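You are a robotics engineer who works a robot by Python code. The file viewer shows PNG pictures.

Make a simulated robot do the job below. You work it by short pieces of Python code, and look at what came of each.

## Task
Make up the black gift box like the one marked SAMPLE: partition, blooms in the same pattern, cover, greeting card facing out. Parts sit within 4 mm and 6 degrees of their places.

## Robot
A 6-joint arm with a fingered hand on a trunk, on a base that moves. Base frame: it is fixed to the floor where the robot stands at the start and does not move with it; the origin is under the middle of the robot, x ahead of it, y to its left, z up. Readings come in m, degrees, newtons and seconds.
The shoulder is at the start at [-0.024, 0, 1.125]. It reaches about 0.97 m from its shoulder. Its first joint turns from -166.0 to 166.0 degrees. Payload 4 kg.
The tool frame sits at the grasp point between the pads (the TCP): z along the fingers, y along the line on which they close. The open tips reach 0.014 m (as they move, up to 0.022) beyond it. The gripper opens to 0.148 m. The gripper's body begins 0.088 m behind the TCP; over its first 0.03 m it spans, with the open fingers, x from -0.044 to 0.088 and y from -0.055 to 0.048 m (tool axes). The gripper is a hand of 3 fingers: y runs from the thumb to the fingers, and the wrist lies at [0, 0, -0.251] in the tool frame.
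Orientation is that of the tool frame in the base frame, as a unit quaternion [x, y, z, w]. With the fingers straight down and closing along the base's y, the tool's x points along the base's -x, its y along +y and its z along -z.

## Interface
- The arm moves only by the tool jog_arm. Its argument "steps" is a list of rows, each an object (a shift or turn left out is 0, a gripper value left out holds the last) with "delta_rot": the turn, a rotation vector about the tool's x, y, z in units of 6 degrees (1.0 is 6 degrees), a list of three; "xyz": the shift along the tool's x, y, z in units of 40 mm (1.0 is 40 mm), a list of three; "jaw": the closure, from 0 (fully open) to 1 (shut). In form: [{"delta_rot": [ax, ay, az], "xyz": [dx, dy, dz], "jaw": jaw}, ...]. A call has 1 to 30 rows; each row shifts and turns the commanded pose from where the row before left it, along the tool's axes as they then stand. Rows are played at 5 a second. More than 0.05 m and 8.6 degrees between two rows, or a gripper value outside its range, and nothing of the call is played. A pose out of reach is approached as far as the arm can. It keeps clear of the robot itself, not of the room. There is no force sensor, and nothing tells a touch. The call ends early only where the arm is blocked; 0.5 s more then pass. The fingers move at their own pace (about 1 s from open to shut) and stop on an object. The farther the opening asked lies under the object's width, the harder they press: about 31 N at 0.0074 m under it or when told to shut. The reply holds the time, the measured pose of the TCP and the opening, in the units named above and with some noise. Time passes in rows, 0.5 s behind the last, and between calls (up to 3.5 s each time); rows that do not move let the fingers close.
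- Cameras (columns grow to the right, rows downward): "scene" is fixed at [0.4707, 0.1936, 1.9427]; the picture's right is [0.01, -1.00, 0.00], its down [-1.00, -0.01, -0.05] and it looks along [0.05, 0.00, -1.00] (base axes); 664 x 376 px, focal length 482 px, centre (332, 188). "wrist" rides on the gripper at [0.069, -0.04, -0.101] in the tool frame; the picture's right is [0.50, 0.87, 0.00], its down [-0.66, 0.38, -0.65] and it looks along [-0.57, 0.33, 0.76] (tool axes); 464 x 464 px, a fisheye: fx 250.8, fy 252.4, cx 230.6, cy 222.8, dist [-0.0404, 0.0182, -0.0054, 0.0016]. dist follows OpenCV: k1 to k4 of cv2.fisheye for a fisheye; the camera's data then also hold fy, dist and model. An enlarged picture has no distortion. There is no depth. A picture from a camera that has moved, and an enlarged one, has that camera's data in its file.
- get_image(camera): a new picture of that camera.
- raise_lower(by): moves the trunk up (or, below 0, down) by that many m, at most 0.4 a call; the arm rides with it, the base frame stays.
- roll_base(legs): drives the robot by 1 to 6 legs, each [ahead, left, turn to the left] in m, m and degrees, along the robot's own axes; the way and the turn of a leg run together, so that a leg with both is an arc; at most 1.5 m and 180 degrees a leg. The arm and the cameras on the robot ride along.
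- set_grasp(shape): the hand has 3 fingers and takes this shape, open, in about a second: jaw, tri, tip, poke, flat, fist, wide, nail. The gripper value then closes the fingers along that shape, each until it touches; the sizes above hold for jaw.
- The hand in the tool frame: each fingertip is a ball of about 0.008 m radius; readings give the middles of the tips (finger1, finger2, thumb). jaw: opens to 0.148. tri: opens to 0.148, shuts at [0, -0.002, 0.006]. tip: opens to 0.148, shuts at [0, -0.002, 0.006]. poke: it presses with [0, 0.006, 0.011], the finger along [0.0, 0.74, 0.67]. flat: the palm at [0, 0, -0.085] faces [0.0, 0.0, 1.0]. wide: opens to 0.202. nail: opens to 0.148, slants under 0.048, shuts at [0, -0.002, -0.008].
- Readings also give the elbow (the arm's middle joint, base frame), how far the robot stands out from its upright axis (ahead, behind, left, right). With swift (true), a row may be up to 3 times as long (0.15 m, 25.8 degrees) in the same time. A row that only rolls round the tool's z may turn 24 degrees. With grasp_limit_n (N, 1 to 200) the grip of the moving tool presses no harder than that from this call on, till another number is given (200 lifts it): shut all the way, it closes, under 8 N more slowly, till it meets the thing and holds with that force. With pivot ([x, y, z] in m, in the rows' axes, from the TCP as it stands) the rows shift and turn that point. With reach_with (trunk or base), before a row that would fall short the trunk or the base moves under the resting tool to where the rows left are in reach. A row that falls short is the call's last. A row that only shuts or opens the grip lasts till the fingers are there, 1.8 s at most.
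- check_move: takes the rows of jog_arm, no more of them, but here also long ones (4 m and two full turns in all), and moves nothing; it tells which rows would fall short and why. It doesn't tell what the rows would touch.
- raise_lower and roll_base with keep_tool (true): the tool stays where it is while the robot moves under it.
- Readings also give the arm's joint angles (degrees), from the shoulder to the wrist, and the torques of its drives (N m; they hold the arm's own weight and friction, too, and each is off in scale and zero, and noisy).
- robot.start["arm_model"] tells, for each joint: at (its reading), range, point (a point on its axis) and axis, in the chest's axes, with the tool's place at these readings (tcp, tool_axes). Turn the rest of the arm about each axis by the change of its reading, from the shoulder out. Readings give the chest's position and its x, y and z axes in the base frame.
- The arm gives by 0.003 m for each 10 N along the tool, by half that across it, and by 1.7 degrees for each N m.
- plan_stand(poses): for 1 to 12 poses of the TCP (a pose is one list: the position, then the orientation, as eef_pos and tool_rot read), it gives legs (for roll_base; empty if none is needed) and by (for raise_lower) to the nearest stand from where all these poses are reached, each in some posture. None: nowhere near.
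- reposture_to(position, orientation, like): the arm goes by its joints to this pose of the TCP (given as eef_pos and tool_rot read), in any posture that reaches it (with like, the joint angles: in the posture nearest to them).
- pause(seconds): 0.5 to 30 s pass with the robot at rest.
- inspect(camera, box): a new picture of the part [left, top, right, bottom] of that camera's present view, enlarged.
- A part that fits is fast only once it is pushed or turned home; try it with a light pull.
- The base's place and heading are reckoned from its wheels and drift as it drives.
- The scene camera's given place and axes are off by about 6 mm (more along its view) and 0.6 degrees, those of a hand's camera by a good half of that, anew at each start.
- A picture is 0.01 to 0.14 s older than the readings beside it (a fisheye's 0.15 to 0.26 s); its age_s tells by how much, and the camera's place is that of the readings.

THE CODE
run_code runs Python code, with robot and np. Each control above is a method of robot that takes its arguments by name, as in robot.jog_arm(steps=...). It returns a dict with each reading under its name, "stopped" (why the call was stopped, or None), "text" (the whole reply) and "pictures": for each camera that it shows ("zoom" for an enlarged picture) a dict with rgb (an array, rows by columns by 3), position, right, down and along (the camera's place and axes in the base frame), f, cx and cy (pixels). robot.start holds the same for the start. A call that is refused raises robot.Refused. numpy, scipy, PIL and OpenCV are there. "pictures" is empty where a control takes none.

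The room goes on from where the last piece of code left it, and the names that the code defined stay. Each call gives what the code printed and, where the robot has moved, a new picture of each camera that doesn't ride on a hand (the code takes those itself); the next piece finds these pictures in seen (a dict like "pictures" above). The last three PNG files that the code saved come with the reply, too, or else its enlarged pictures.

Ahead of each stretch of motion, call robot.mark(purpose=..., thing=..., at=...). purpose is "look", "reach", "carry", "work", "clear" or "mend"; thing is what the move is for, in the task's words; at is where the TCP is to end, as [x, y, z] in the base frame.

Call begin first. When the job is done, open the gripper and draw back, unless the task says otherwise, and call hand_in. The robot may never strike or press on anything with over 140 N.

Request:
begin()

```text
The code runs in /workdir/runs/start0.
t: 0.0
eef_pos: [0.344, 0.0192, 1.06]
tool_rot: [0.0, 1.0, 0.0, 0.0]
gripper_width: 0.1479
shape: jaw
fingertips: [[0.0706, 0.041, 0.0057], [-0.0706, 0.0406, 0.0063], [0.0, -0.0824, 0.0058]]
joint angles: [-3.2, -1.9, 0.0, 122.5, -0.5, 51.9, -86.4]
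joint torques: [0.4, -10.26, 0.88, -6.43, -0.08, 0.04, -0.07]
elbow: [0.0505, 0.0007, 1.4939]
trunk travel left (down, up): [-0.275, 0.042]
robot x, y, heading: [0.0015, 0.0001, -0.1]
stands out: [0.428, 0.278, 0.345, 0.26]
chest position: [-0.0533, 0.0006, 1.1303]
chest axes: [[0.9912, 0.0, -0.1322], [0.0, 1.0, 0.0], [0.1322, 0.0, 0.9912]]
at 0 s; pictures: scene
```

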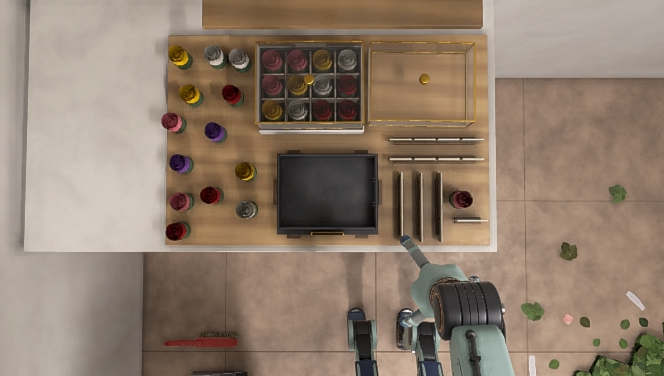

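```python
import json
print({k:v for k,v in robot.start.items() if k not in ('pictures',)})
from PIL import Image
def save(p,name):
    Image.fromarray(p['rgb']).save(name)
r=robot.inspect(camera='scene',box=[245,25,375,145]); save(r['pictures']['zoom'],'a.png'); print({k:v for k,v in r['pictures']['zoom'].items() if k!='rgb'}, r['pictures']['zoom']['rgb'].shape)
r=robot.inspect(camera='scene',box=[370,125,500,250]); save(r['pictures']['zoom'],'b.png')
r=robot.inspect(camera='scene',box=[265,135,390,250]); save(r['pictures']['zoom'],'c.png')
```

```text
{'stopped': None, 'text': 't: 0.0\neef_pos: [0.344, 0.0192, 1.06]\ntool_rot: [0.0, 1.0, 0.0, 0.0]\ngripper_width: 0.1479\nshape: jaw\nfingertips: [[0.0706, 0.041, 0.0057], [-0.0706, 0.0406, 0.0063], [0.0, -0.0824, 0.0058]]\njoint angles: [-3.2, -1.9, 0.0, 122.5, -0.5, 51.9, -86.4]\njoint torques: [0.4, -10.26, 0.88, -6.43, -0.08, 0.04, -0.07]\nelbow: [0.0505, 0.0007, 1.4939]\ntrunk travel left (down, up): [-0.275, 0.042]\nrobot x, y, heading: [0.0015, 0.0001, -0.1]\nstands out: [0.428, 0.278, 0.345, 0.26]\nchest position: [-0.0533, 0.0006, 1.1303]\nchest axes: [[0.9912, 0.0, -0.1322], [0.0, 1.0, 0.0], [0.1322, 0.0, 0.9912]]', 't': 0.0, 'eef_pos': [0.344, 0.0192, 1.06], 'tool_rot': [0.0, 1.0, 0.0, 0.0], 'gripper_width': 0.1479, 'shape': 'jaw', 'fingertips': [[0.0706, 0.041, 0.0057], [-0.0706, 0.0406, 0.0063], [0.0, -0.0824, 0.0058]], 'joint angles': [-3.2, -1.9, 0.0, 122.5, -0.5, 51.9, -86.4], 'joint torques': [0.4, -10.26, 0.88, -6.43, -0.08, 0.04, -0.07], 'elbow': [0.0505, 0.0007, 1.4939], 'trunk travel left (down, up)': [-0.275, 0.042], 'robot x, y, heading': [0.0015, 0.0001, -0.1], 'stands out': [0.428, 0.278, 0.345, 0.26], 'chest position': [-0.0533, 0.0006, 1.1303], 'chest axes': [[0.9912, 0.0, -0.1322], [0.0, 1.0,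 0.0], [0.1322, 0.0, 0.9912]], 'arm_model': {'at': [-3.25, -1.94, 0.0, 122.49, -0.55, 51.86, -86.43], 'range': [[-164.0, 164.0], [-84.0, 118.0], [0.0, 0.0], [2.0, 147.0], [-164.0, 164.0], [-115.0, 115.0], [-172.0, 172.0]], 'point': [[0.03, 0.0, -0.1675], [0.03, 0.0, 0.0], [0.0262, -0.0002, 0.1123], [0.0553, 0.0014, 0.3755], [0.1697, 0.0079, 0.352], [0.3717, 0.0194, 0.2325], [0.381, 0.0194, 0.1632]], 'axis': [[0.0, 0.0, -1.0], [-0.0567, 0.9984, 0.0], [0.0, 0.0, 0.0], [-0.0567, 0.9984, 0.0], [0.8598, 0.0488, -0.5083], [-0.0615, 0.9981, -0.0082], [0.1323, 0.0, -0.9912]], 'slides': [False, False, False, False, False, False, False], 'tcp': [0.4049, 0.0194, -0.0159], 'tool_axes': [[-0.9912, 0.0001, -0.1323], [0.0001, 1.0, 0.0], [0.1323, 0.0, -0.9912]]}}
{'position': array([0.4707, 0.1936, 1.9427]), 'right': array([ 0.0057, -1.    ,  0.    ]), 'down': array([-0.9989, -0.0057, -0.0456]), 'along': array([ 4.56e-02,  3.00e-04, -9.99e-01]), 'f': 1510.5, 'cx': 400.9, 'cy': 510.7, 'age_s': 0.042} (376, 664, 3)
at 0 s; pictures: a.png, b.png, c.png
```

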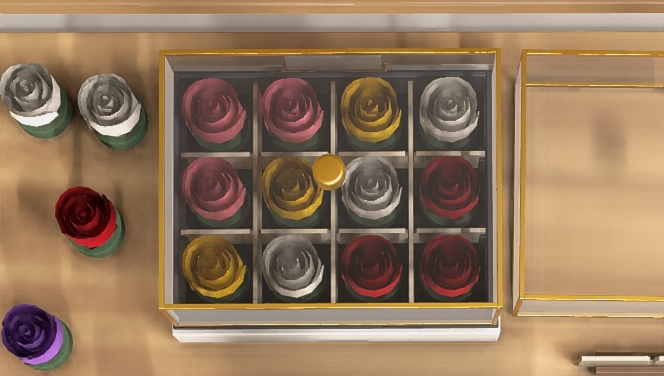

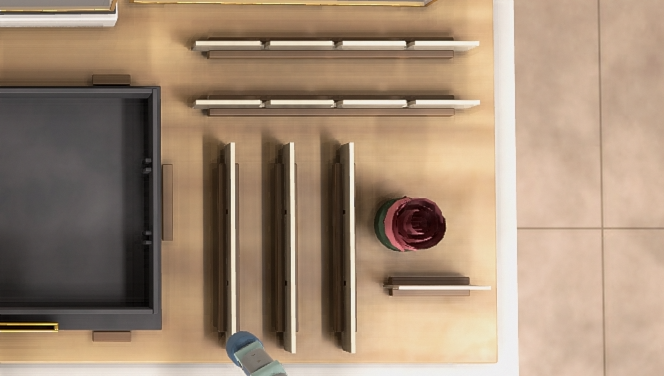

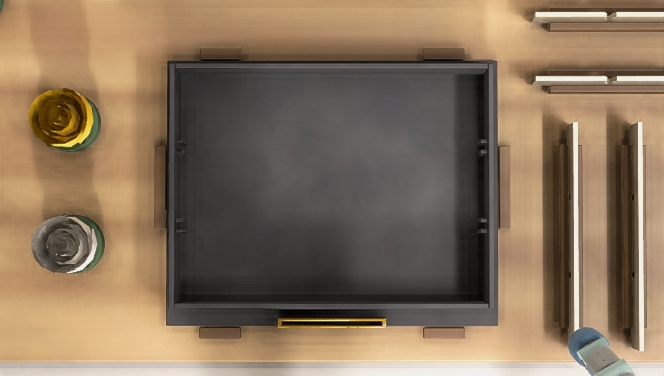

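```python
def zoom(box,name,cam='scene'):
    r=robot.inspect(camera=cam,box=box); p=r['pictures']['zoom']; save(p,name); return p
zL=zoom([150,35,270,145],'a.png')
zL2=zoom([150,140,270,250],'b.png')
zC=zoom([360,25,490,140],'c.png')
```

```text
at 0 s; pictures: a.png, b.png, c.png
```

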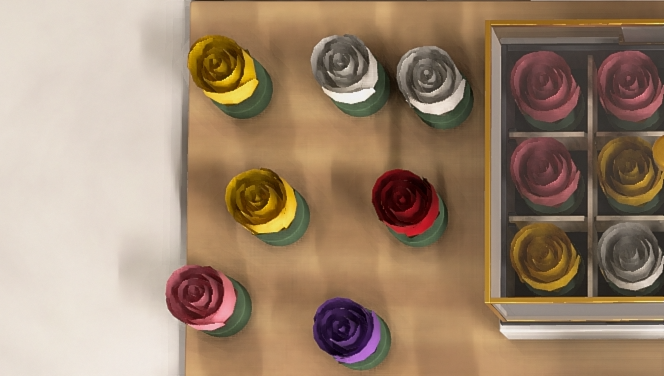

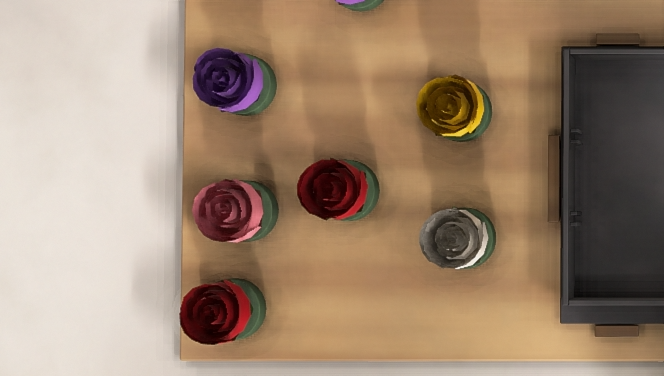

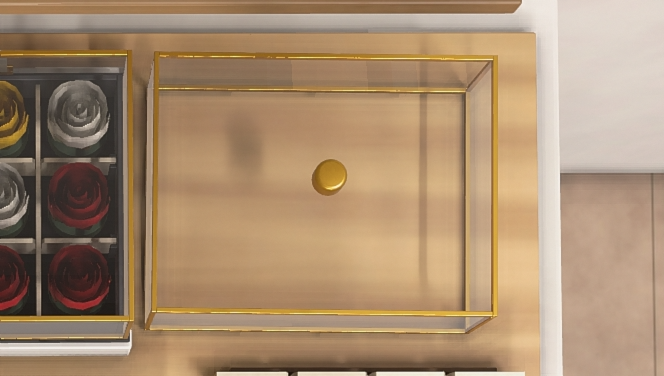

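```python
r=robot.get_image(camera='wrist'); w0=r['pictures']['wrist']; save(w0,'a.png'); print({k:v for k,v in w0.items() if k!='rgb'})
z=zoom([250,100,370,145],'b.png')
z=zoom([430,180,500,235],'c.png')
```

```text
{'position': array([ 0.2759, -0.0208,  1.1603]), 'right': array([-4.993e-01,  8.664e-01, -4.000e-04]), 'down': array([0.6562, 0.3785, 0.6528]), 'along': array([ 0.5658,  0.3257, -0.7576]), 'f': 250.8, 'cx': 230.6, 'cy': 222.8, 'fy': 252.4, 'dist': array([-0.0404,  0.0182, -0.0054,  0.0016]), 'model': 'fisheye', 'age_s': 0.187}
at 0 s; pictures: a.png, b.png, c.png
```

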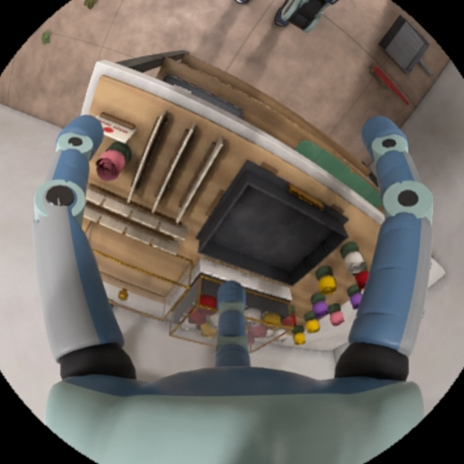

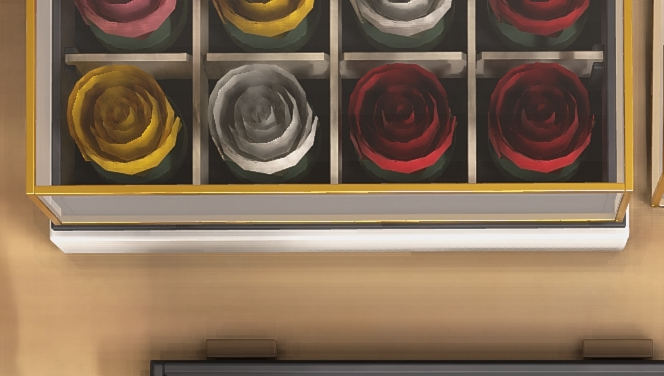

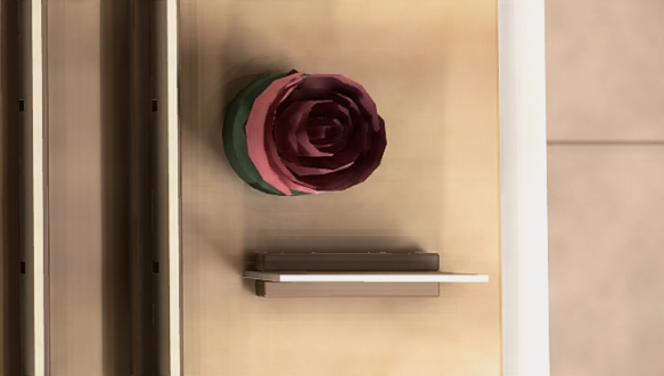

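```python
wa=zoom([85,100,235,250],'a.png','wrist'); print({k:v for k,v in wa.items() if k!='rgb'}, wa['rgb'].shape)
wb=zoom([160,230,320,360],'b.png','wrist')
wc=zoom([190,150,360,300],'c.png','wrist')
```

```text
{'position': array([ 0.2759, -0.0208,  1.1603]), 'right': array([-4.993e-01,  8.664e-01, -4.000e-04]), 'down': array([0.6562, 0.3785, 0.6528]), 'along': array([ 0.5658,  0.3257, -0.7576]), 'f': 606.6, 'cx': 452.2, 'cy': 383.8, 'age_s': 0.187} (464, 464, 3)
at 0 s; pictures: a.png, b.png, c.png
```

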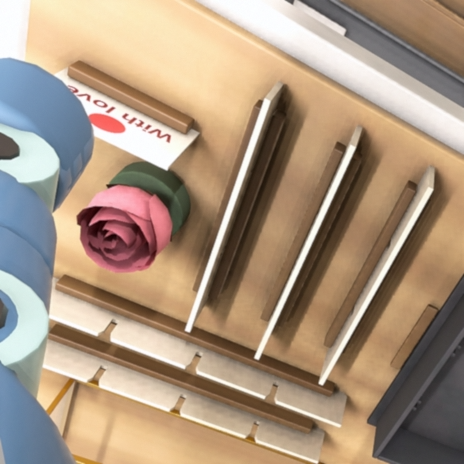

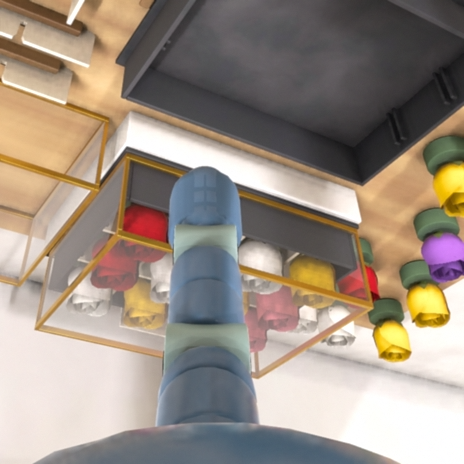

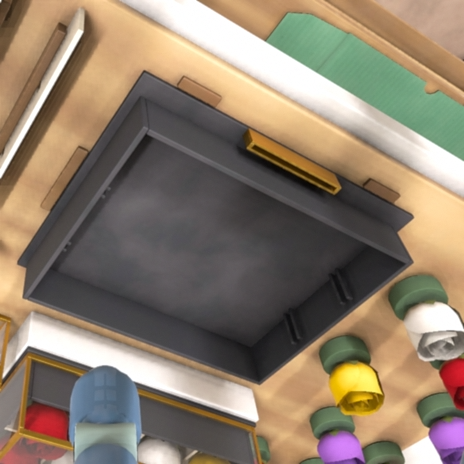

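```python
z=zoom([255,25,365,87],'a.png')
z=zoom([365,25,475,87],'b.png')
z=zoom([170,280,260,360],'c.png','wrist')
```

```text
at 0 s; pictures: a.png, b.png, c.png
```

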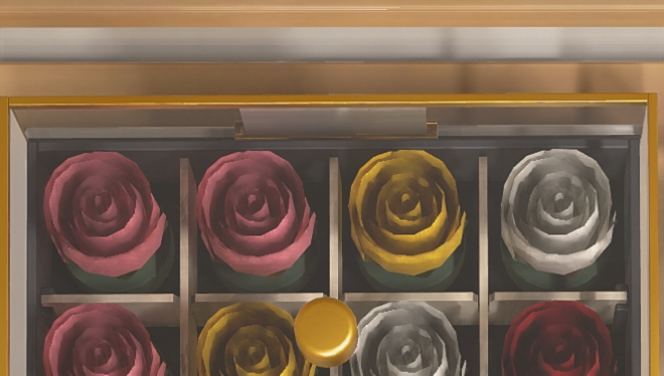

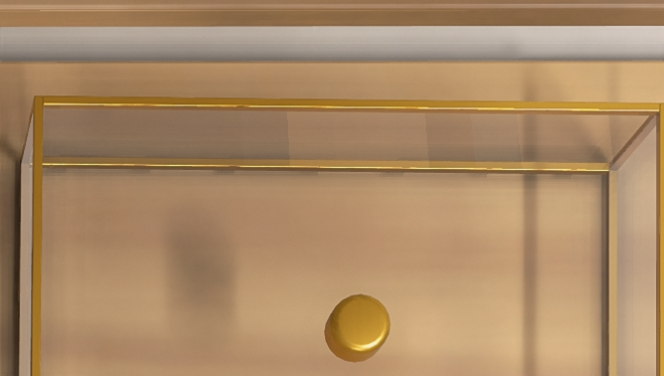

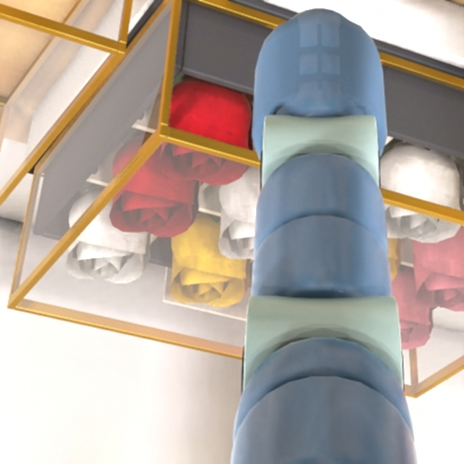

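```python
import cv2, pickle
from scipy.spatial.transform import Rotation as Rot
from scipy.optimize import least_squares
np.set_printoptions(precision=4,suppress=True,linewidth=150)
def camR(p):
    R=np.array([p['right'],p['down'],p['along']]).T
    U,_,Vt=np.linalg.svd(R); return U@Vt
def ray(p,u,v):
    if p.get('model')=='fisheye':
        K=np.array([[p['f'],0,p['cx']],[0,p['fy'],p['cy']],[0,0,1.]])
        q=cv2.fisheye.undistortPoints(np.array([[[u,v]]],float),K,np.array(p['dist']))[0,0]
        d=np.array([q[0],q[1],1.])
    else:
        d=np.array([(u-p['cx'])/p['f'],(v-p['cy'])/p.get('fy',p['f']),1.])
    d=camR(p)@d
    return np.array(p['position'],float),d/np.linalg.norm(d)
def proj(p,X):
    X=np.atleast_2d(np.array(X,float)); c=(X-np.array(p['position']))@camR(p)
    if p.get('model')=='fisheye':
        r=np.hypot(c[:,0],c[:,1]); th=np.arctan2(r,c[:,2]); k=p['dist']
        td=th*(1+k[0]*th**2+k[1]*th**4+k[2]*th**6+k[3]*th**8)
        return np.c_[p['cx']+p['f']*td*c[:,0]/r,p['cy']+p['fy']*td*c[:,1]/r]
    return np.c_[p['cx']+p['f']*c[:,0]/c[:,2],p['cy']+p.get('fy',p['f'])*c[:,1]/c[:,2]]
def onz(p,u,v,z):
    o,d=ray(p,u,v); return o+d*(z-o[2])/d[2]
def tri(obs):
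    A=np.zeros((3,3));b=np.zeros(3);rs=[]
    for p,u,v in obs:
        o,d=ray(p,u,v);M=np.eye(3)-np.outer(d,d);A+=M;b+=M@o;rs.append((o,M))
    X=np.linalg.solve(A,b)
    return X,[round(float(np.linalg.norm(M@(X-o))),4) for o,M in rs]
def Z(box,cam='scene'):
    return robot.inspect(camera=cam,box=[int(b) for b in box])['pictures']['zoom']
def show(p,name,s=2,crop=None,grid=50,pts=None,lines=None,gamma=1.0):
    im=p['rgb']
    if gamma!=1: im=(255*(im/255.)**gamma).astype(np.uint8)
    x0,y0,x1,y1=crop if crop else (0,0,im.shape[1],im.shape[0])
    im=cv2.resize(np.ascontiguousarray(im[y0:y1,x0:x1]),None,fx=s,fy=s,interpolation=cv2.INTER_CUBIC)
    T=lambda u,v:(int(round(((u-x0)*s-.5)*16)),int(round(((v-y0)*s-.5)*16)))
    if grid:
        for g in range((x0//grid+1)*grid,x1,grid):
            cv2.line(im,(int((g-x0)*s),0),(int((g-x0)*s),8),(0,255,255),1); cv2.putText(im,str(g),(int((g-x0)*s)-12,20),0,0.4,(0,255,255),1)
            for h in range((y0//grid+1)*grid,y1,grid):
                cv2.drawMarker(im,(int((g-x0)*s),int((h-y0)*s)),(0,255,255),cv2.MARKER_CROSS,5,1)
        for h in range((y0//grid+1)*grid,y1,grid):
            cv2.putText(im,str(h),(2,int((h-y0)*s)+4),0,0.4,(0,255,255),1)
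    if pts is not None:
        for u,v in proj(p,pts): cv2.circle(im,T(u,v),3*16,(255,0,255),1,cv2.LINE_AA,4)
    if lines is not None:
        for L in lines:
            L=np.array(L,float)
            if p.get('model')=='fisheye':
                L=np.concatenate([np.linspace(L[i],L[i+1],12) for i in range(len(L)-1)])
            q=proj(p,L)
            for i in range(len(q)-1):
                if np.abs(q[i:i+2]).max()<5000: cv2.line(im,T(*q[i]),T(*q[i+1]),(0,255,0),1,cv2.LINE_AA,4)
    Image.fromarray(im).save(name)
S={}
S['boxL']=Z([265,142,375,204]); S['boxN']=Z([272,184,382,246]); S['box']=Z([245,143,415,243])
for k in S: print(k,S[k]['f'],S[k]['cx'],S[k]['cy'])
W0={}
W0['box']=Z([190,150,360,300],'wrist')
show(S['box'],'a.png',2,gamma=0.6); show(W0['box'],'b.png',2.5,gamma=0.6)
```

```text
boxL 2909.9 404.4 278.5
boxN 2909.9 362.2 25.0
box 1812.6 339.5 169.2
at 0 s; pictures: a.png, b.png
```

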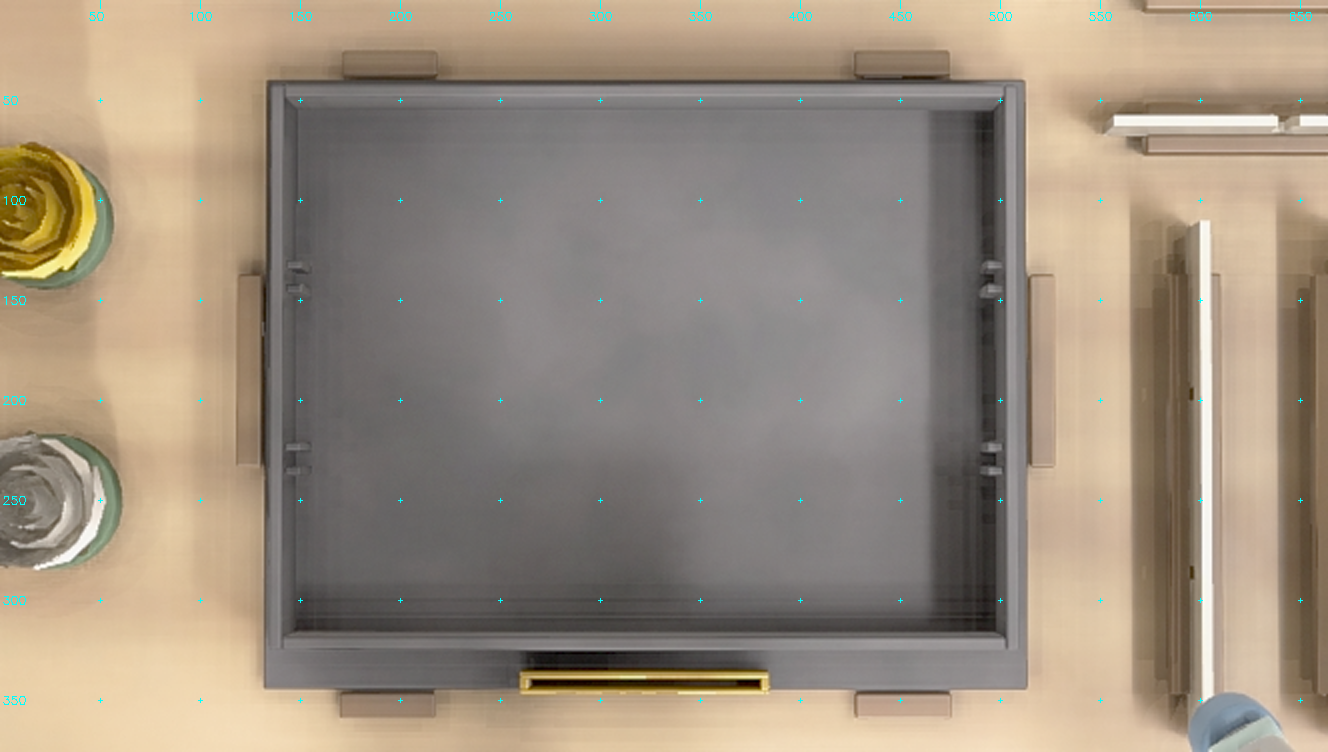

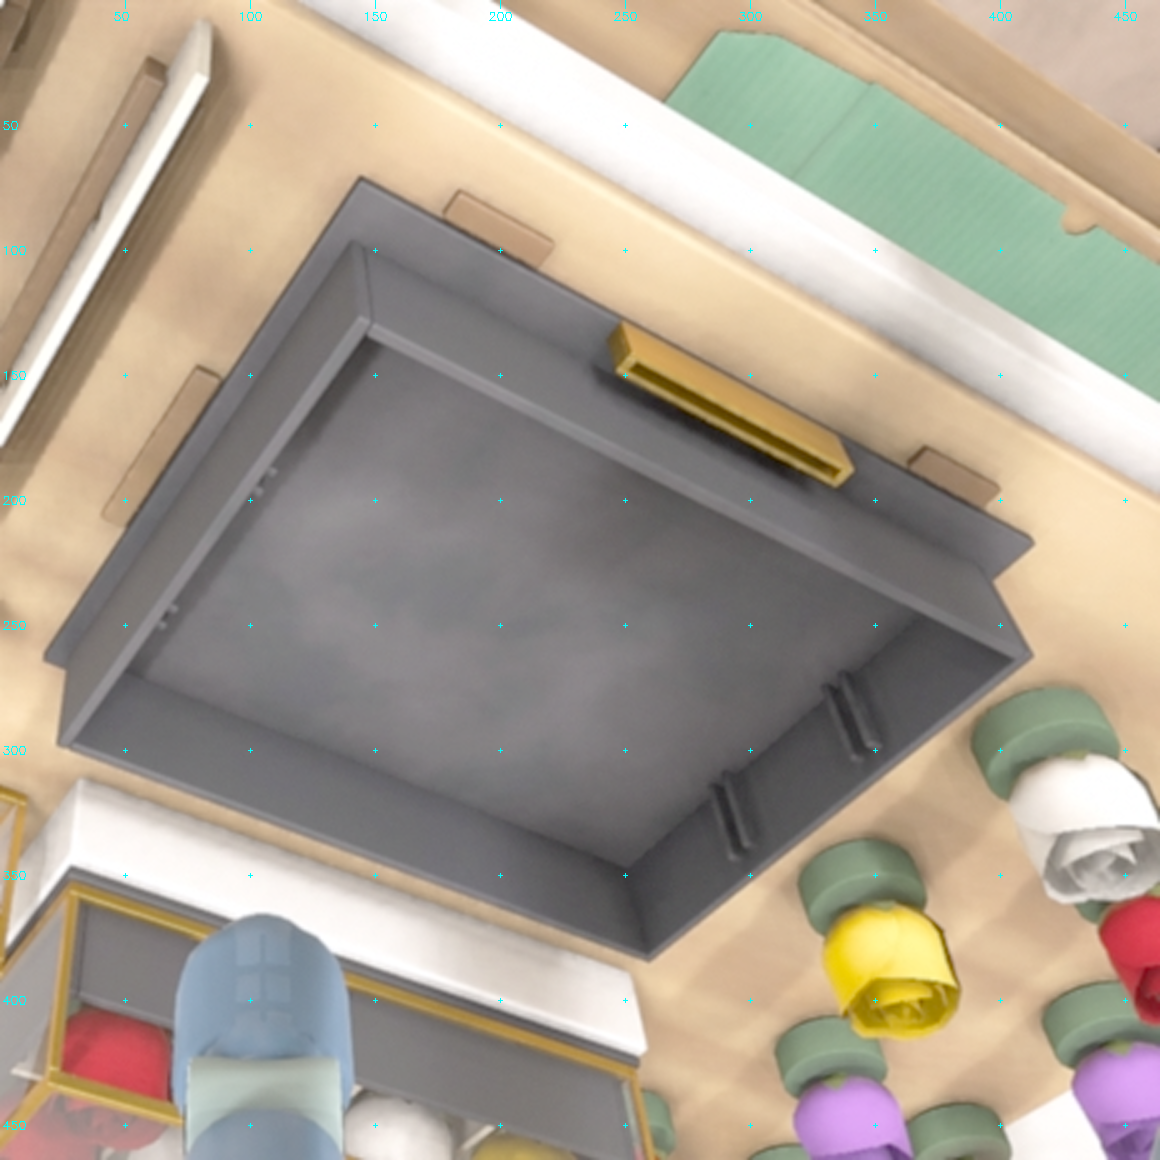

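```python
pairs={'flNR':((1027,689),(361,178)),'flNL':((264,687),(1034,541)),'flFR':((1025,80),(45,657)),
'wNR':((1017,650),(363,320)),'wNL':((271,648),(1032,656)),'wFR':((1016,86),(58,745)),'wFL':((274,85),(650,960)),
'hNR':((769,693),(632,358)),'hNL':((520,692),(853,468))}
for k,(a,b) in pairs.items():
    print(k,*tri([(S['box'],a[0]/2,a[1]/2),(W0['box'],b[0]/2.5,b[1]/2.5)]))
S['long']=Z([382,118,492,180]); S['short']=Z([360,165,500,245])
W0['strips']=Z([85,100,235,250],'wrist')
show(S['long'],'a.png',2); show(S['short'],'b.png',2); show(W0['strips'],'c.png',2.5)
```

```text
flNR [0.413  0.0865 0.8148] [0.0015, 0.0015]
flNL [0.4117 0.3227 0.8155] [0.0017, 0.0017]
flFR [0.6028 0.0879 0.8148] [0.0018, 0.0018]
wNR [0.4267 0.0934 0.8559] [0.0014, 0.0014]
wNL [0.4257 0.3161 0.8552] [0.0014, 0.0014]
wFR [0.5964 0.0941 0.8547] [0.0015, 0.0015]
wFL [0.5947 0.3178 0.8543] [0.002, 0.002]
hNR [0.4123 0.1667 0.8352] [0.0013, 0.0013]
hNL [0.4116 0.2427 0.8325] [0.0017, 0.0017]
at 0 s; pictures: a.png, b.png, c.png
```

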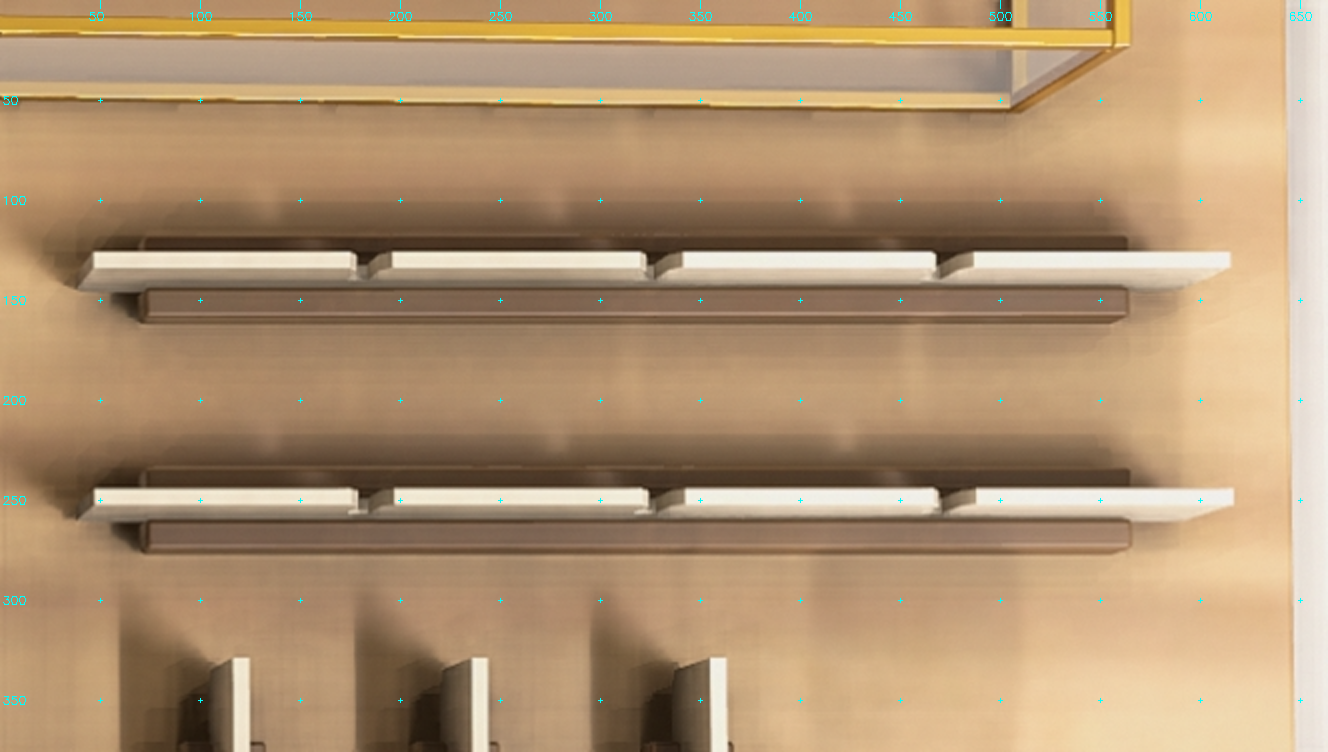

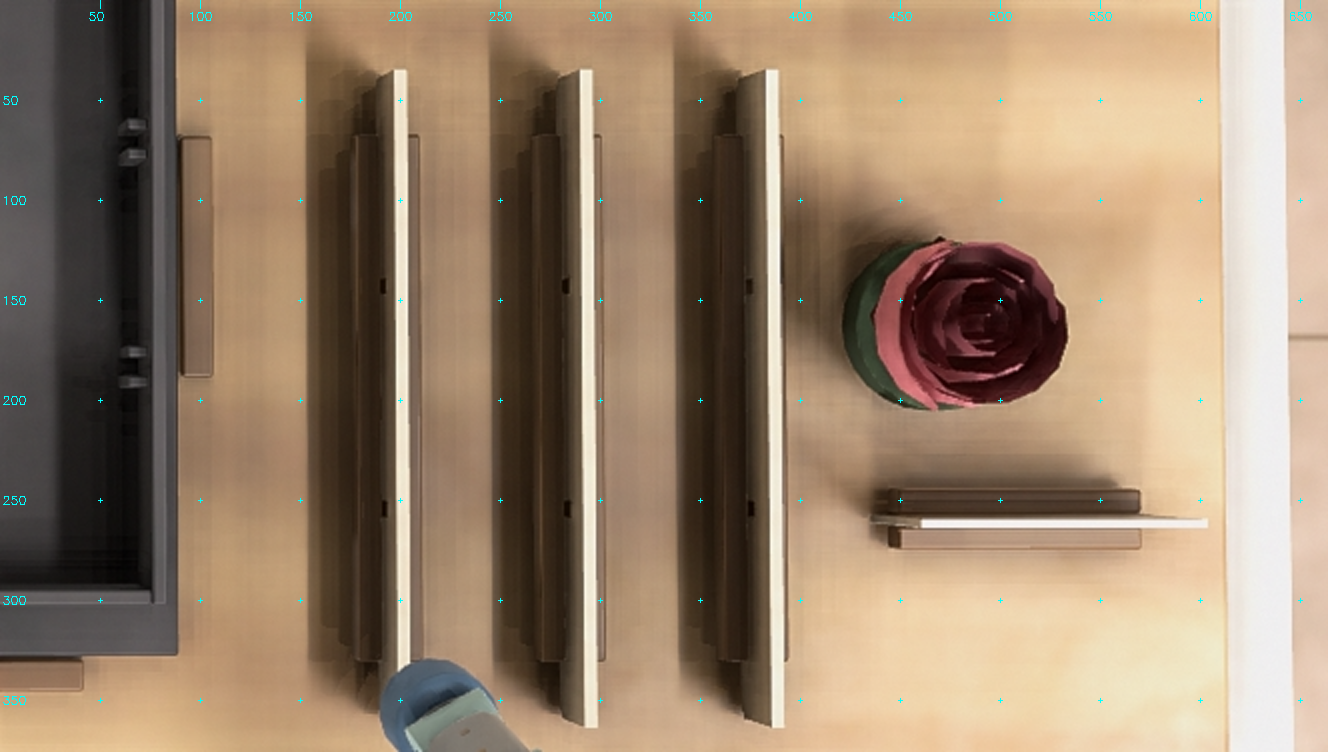

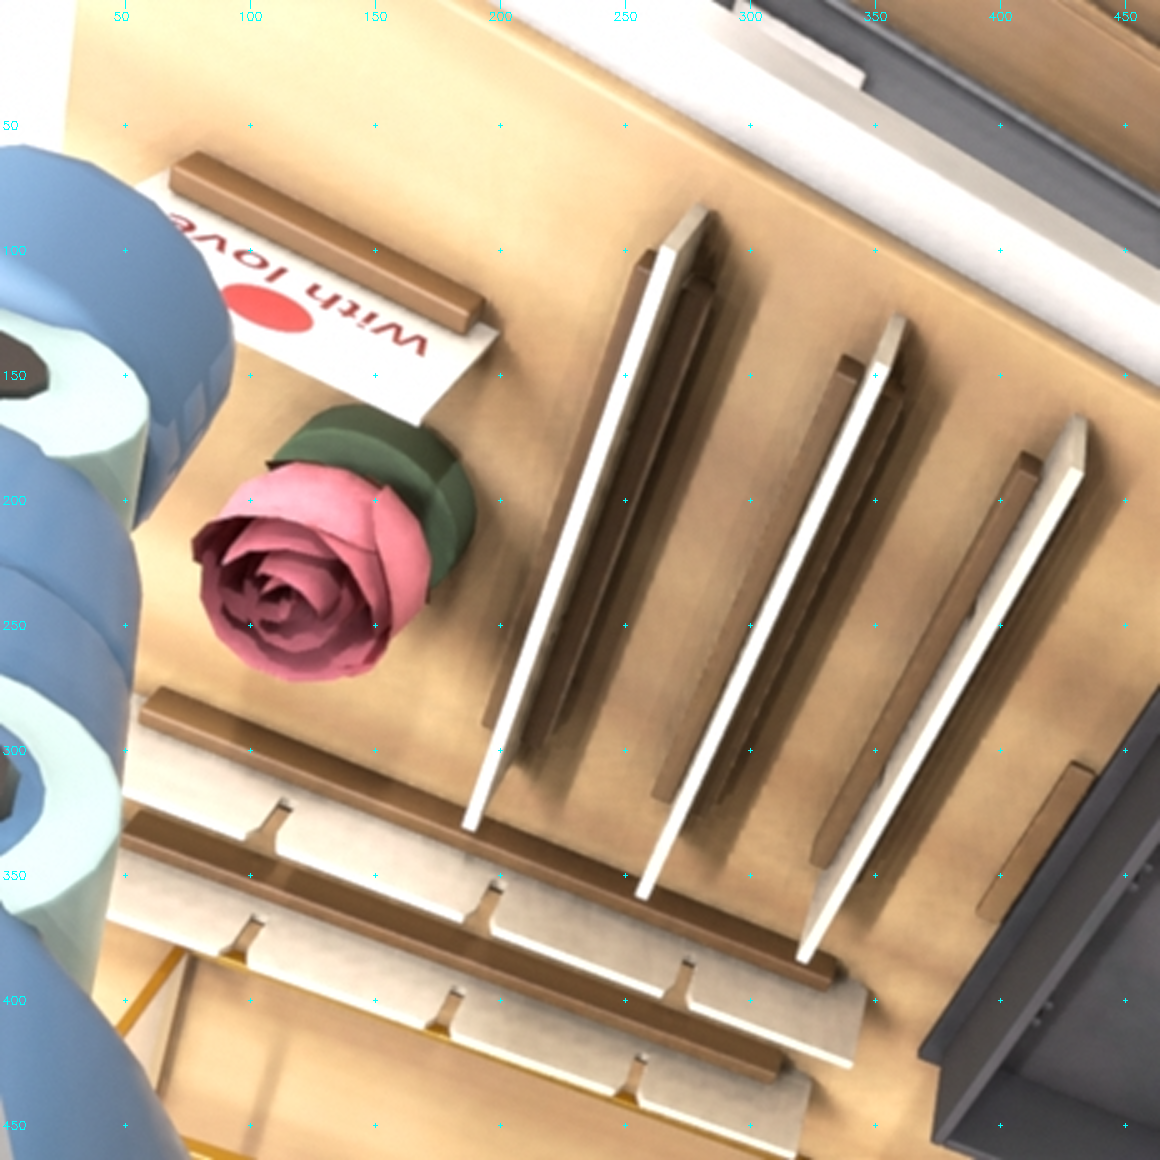

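```python
def T2(ks,a,kw,b,name):
    X,e=tri([(S[ks],a[0]/2,a[1]/2),(W0[kw],b[0]/2.5,b[1]/2.5)]); print(name,X,e); return X
T2('short',(400,70),'strips',(803,962),'S1far');T2('short',(586,70),'strips',(642,897),'S2far');T2('short',(772,70),'strips',(470,829),'S3far')
T2('short',(591,727),'strips',(881,366),'S2near');T2('short',(778,727),'strips',(668,250),'S3near')
T2('long',(94,496),'strips',(852,1064),'Lnear left');T2('long',(93,260),'strips',(795,1155),'Lfar left')
T2('short',(920,523),'strips',(419,424),'card top left')
T2('short',(985,322),'strips',(272,602),'pink top')
for u,v in [(94,496),(1234,497),(93,260),(1231,260),(376,496),(666,496),(957,496)]: print(onz(S['long'],u/2,v/2,0.851))
for u,v in [(920,523),(1208,523)]: print(onz(S['short'],u/2,v/2,0.862))
for u,v in [(1081,418),(900,316),(705,206),(499,335)]:
    print([onz(W0['strips'],u/2.5,v/2.5,z) for z in (0.808,0.812)])
W0['bl']=Z([285,235,385,350],'wrist')
S['bl1']=Z([155,150,265,250]);S['bl2']=Z([155,40,265,150])
show(W0['bl'],'a.png',2.5); show(S['bl1'],'b.png',2); show(S['bl2'],'c.png',2)
```

```text
S1far [0.5567 0.0359 0.8462] [0.0013, 0.0013]
S2far [ 0.5572 -0.0094  0.8455] [0.0011, 0.0011]
S3far [ 0.5575 -0.0545  0.8455] [0.0012, 0.0012]
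S2near [ 0.3982 -0.0107  0.8446] [0.0009, 0.0009]
S3near [ 0.3986 -0.056   0.8437] [0.0008, 0.0008]
Lnear left [0.5875 0.0634 0.845 ] [0.0013, 0.0013]
Lfar left [0.6324 0.0636 0.8454] [0.0012, 0.0012]
card top left [ 0.4485 -0.0865  0.8605] [0.0006, 0.0006]
pink top [ 0.4963 -0.1008  0.8707] [0.0007, 0.0007]
[0.5874 0.0629 0.851 ]
[ 0.5884 -0.1517  0.851 ]
[0.6321 0.0631 0.851 ]
[ 0.6333 -0.1515  0.851 ]
[0.5877 0.0098 0.851 ]
[ 0.588  -0.0448  0.851 ]
[ 0.5883 -0.0996  0.851 ]
[ 0.4485 -0.0867  0.862 ]
[ 0.4489 -0.1552  0.862 ]
[array([0.3996, 0.0369, 0.808 ]), array([0.3982, 0.0362, 0.812 ])]
[array([ 0.3996, -0.0094,  0.808 ]), array([ 0.3982, -0.0096,  0.812 ])]
[array([ 0.3996, -0.0552,  0.808 ]), array([ 0.3982, -0.0548,  0.812 ])]
[array([ 0.4487, -0.0864,  0.808 ]), array([ 0.4468, -0.0856,  0.812 ])]
at 0 s; pictures: a.png, b.png, c.png
```

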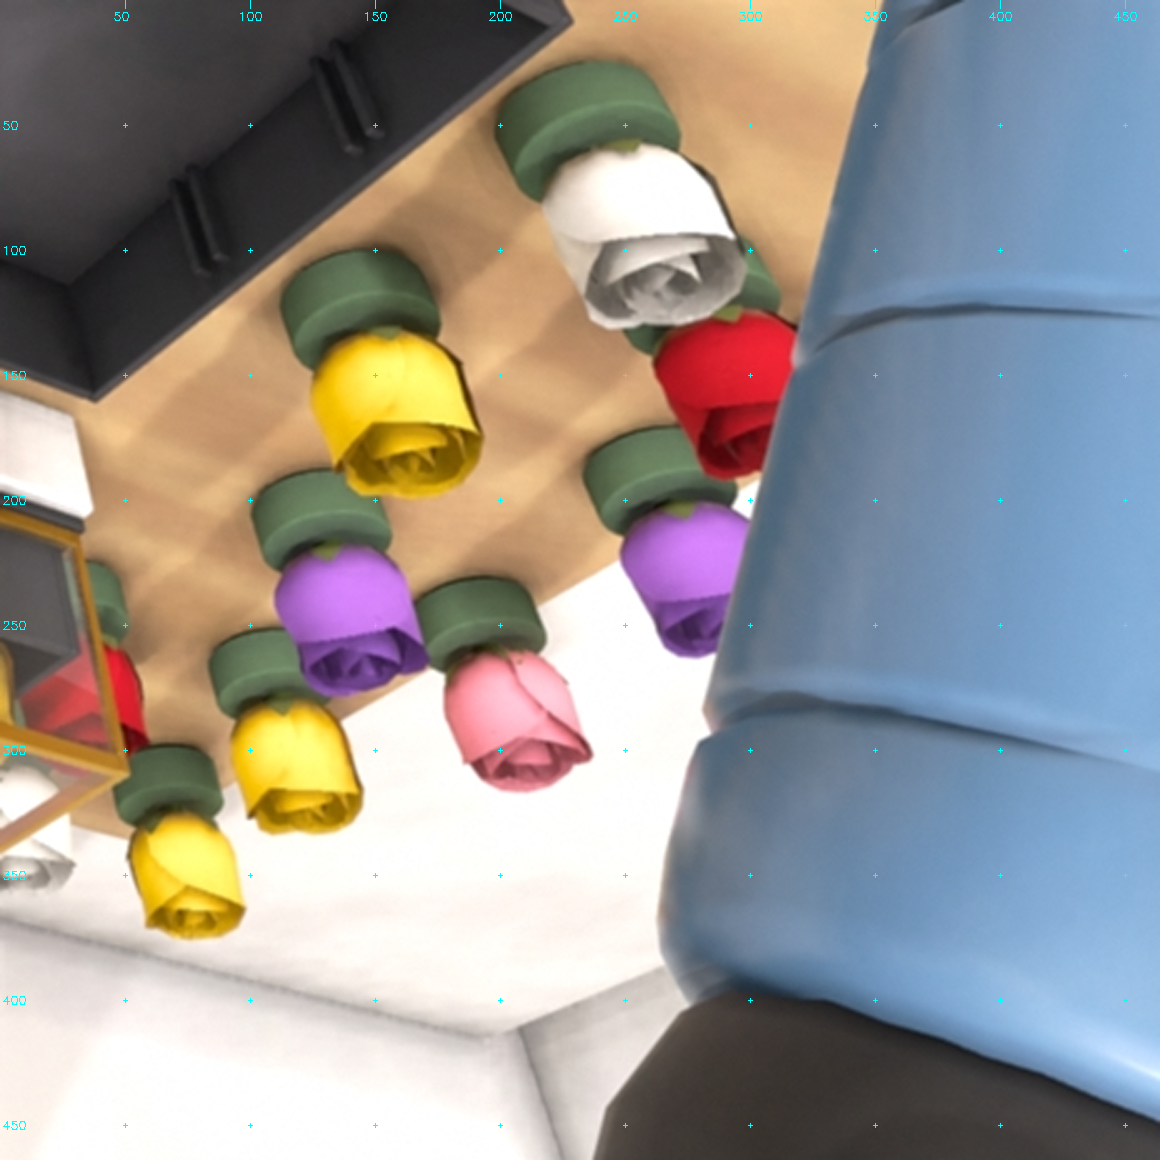

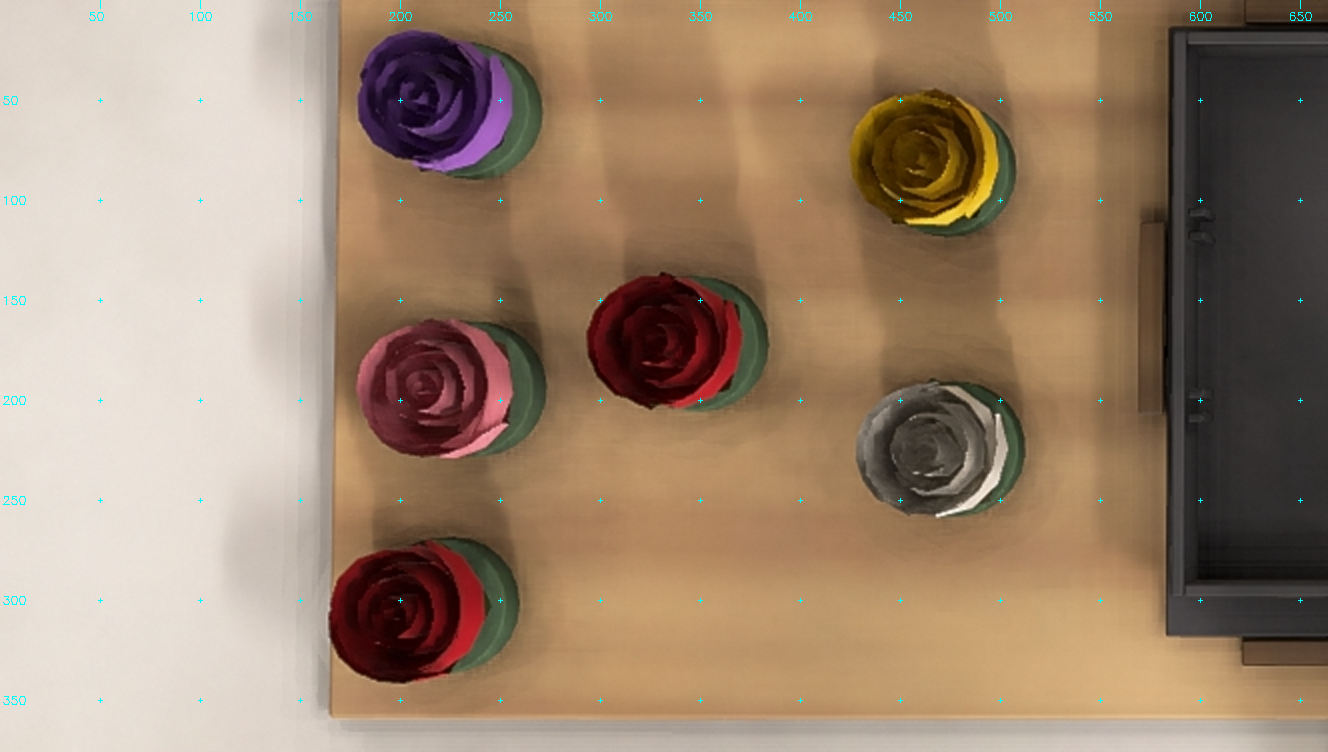

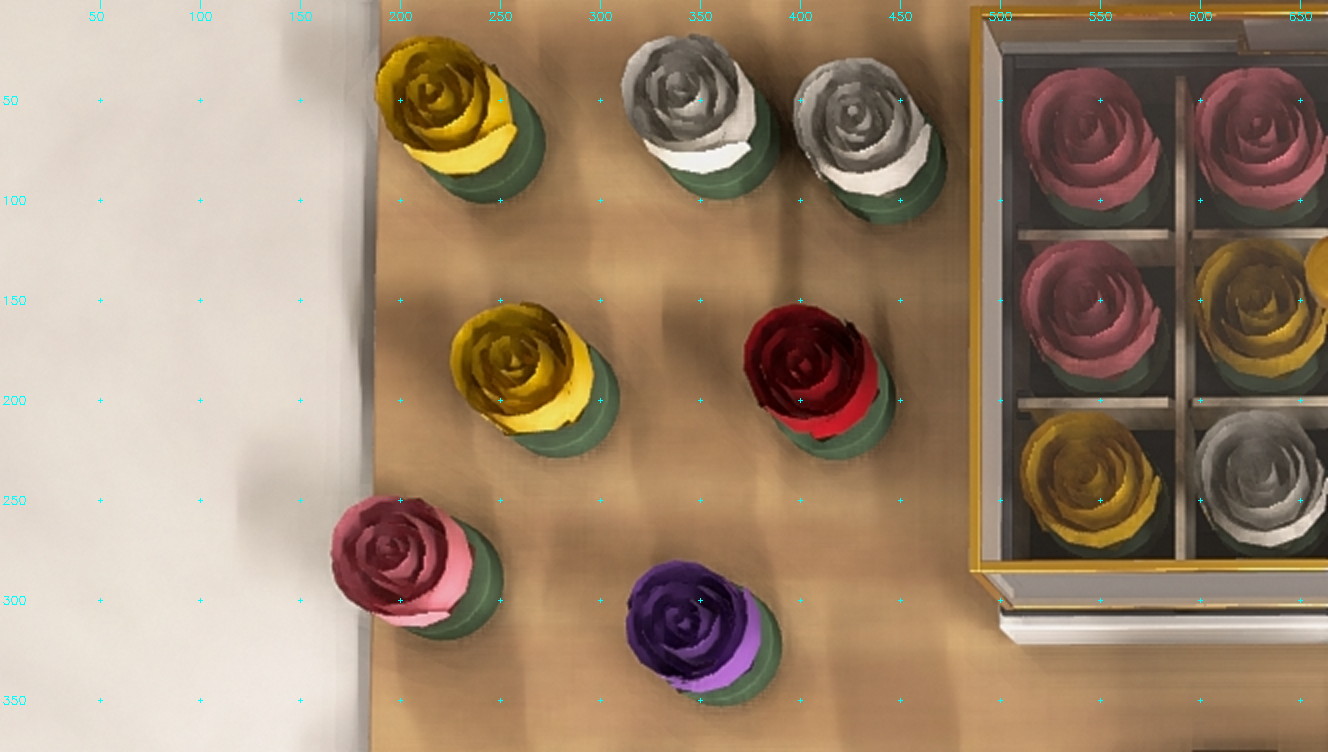

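```python
st=robot.start
def toolR(q): return Rot.from_quat(q).as_matrix()
Rt=toolR(st['tool_rot']); Pt=np.array(st['eef_pos'])
tips=np.array(st['fingertips'])@Rt.T+Pt
print(proj(w0,tips))
def sphere_outline(p,c,r,n=40):
    o=np.array(p['position']); d=c-o; D=np.linalg.norm(d); d/=D
    a=np.cross(d,[0.3,0.5,0.8]); a/=np.linalg.norm(a); b=np.cross(d,a)
    rr=r*np.sqrt(1-(r/D)**2); cc=c-d*r*r/D
    t=np.linspace(0,2*np.pi,n)
    return cc+rr*(np.outer(np.cos(t),a)+np.outer(np.sin(t),b))
ims=[]
for i,(u,v) in enumerate(proj(w0,tips)):
    p=Z([u-40,v-30,u+40,v+50],'wrist'); W0['tip%d'%i]=p
    show(p,'abc'[i]+'.png',1.5,lines=[sphere_outline(p,tips[i],0.008)],pts=[tips[i]])
```

```text
[[373.1616 142.1451]
 [231.4179 291.5084]
 [ 89.1987 141.0325]]
at 0 s; pictures: a.png, b.png, c.png
```

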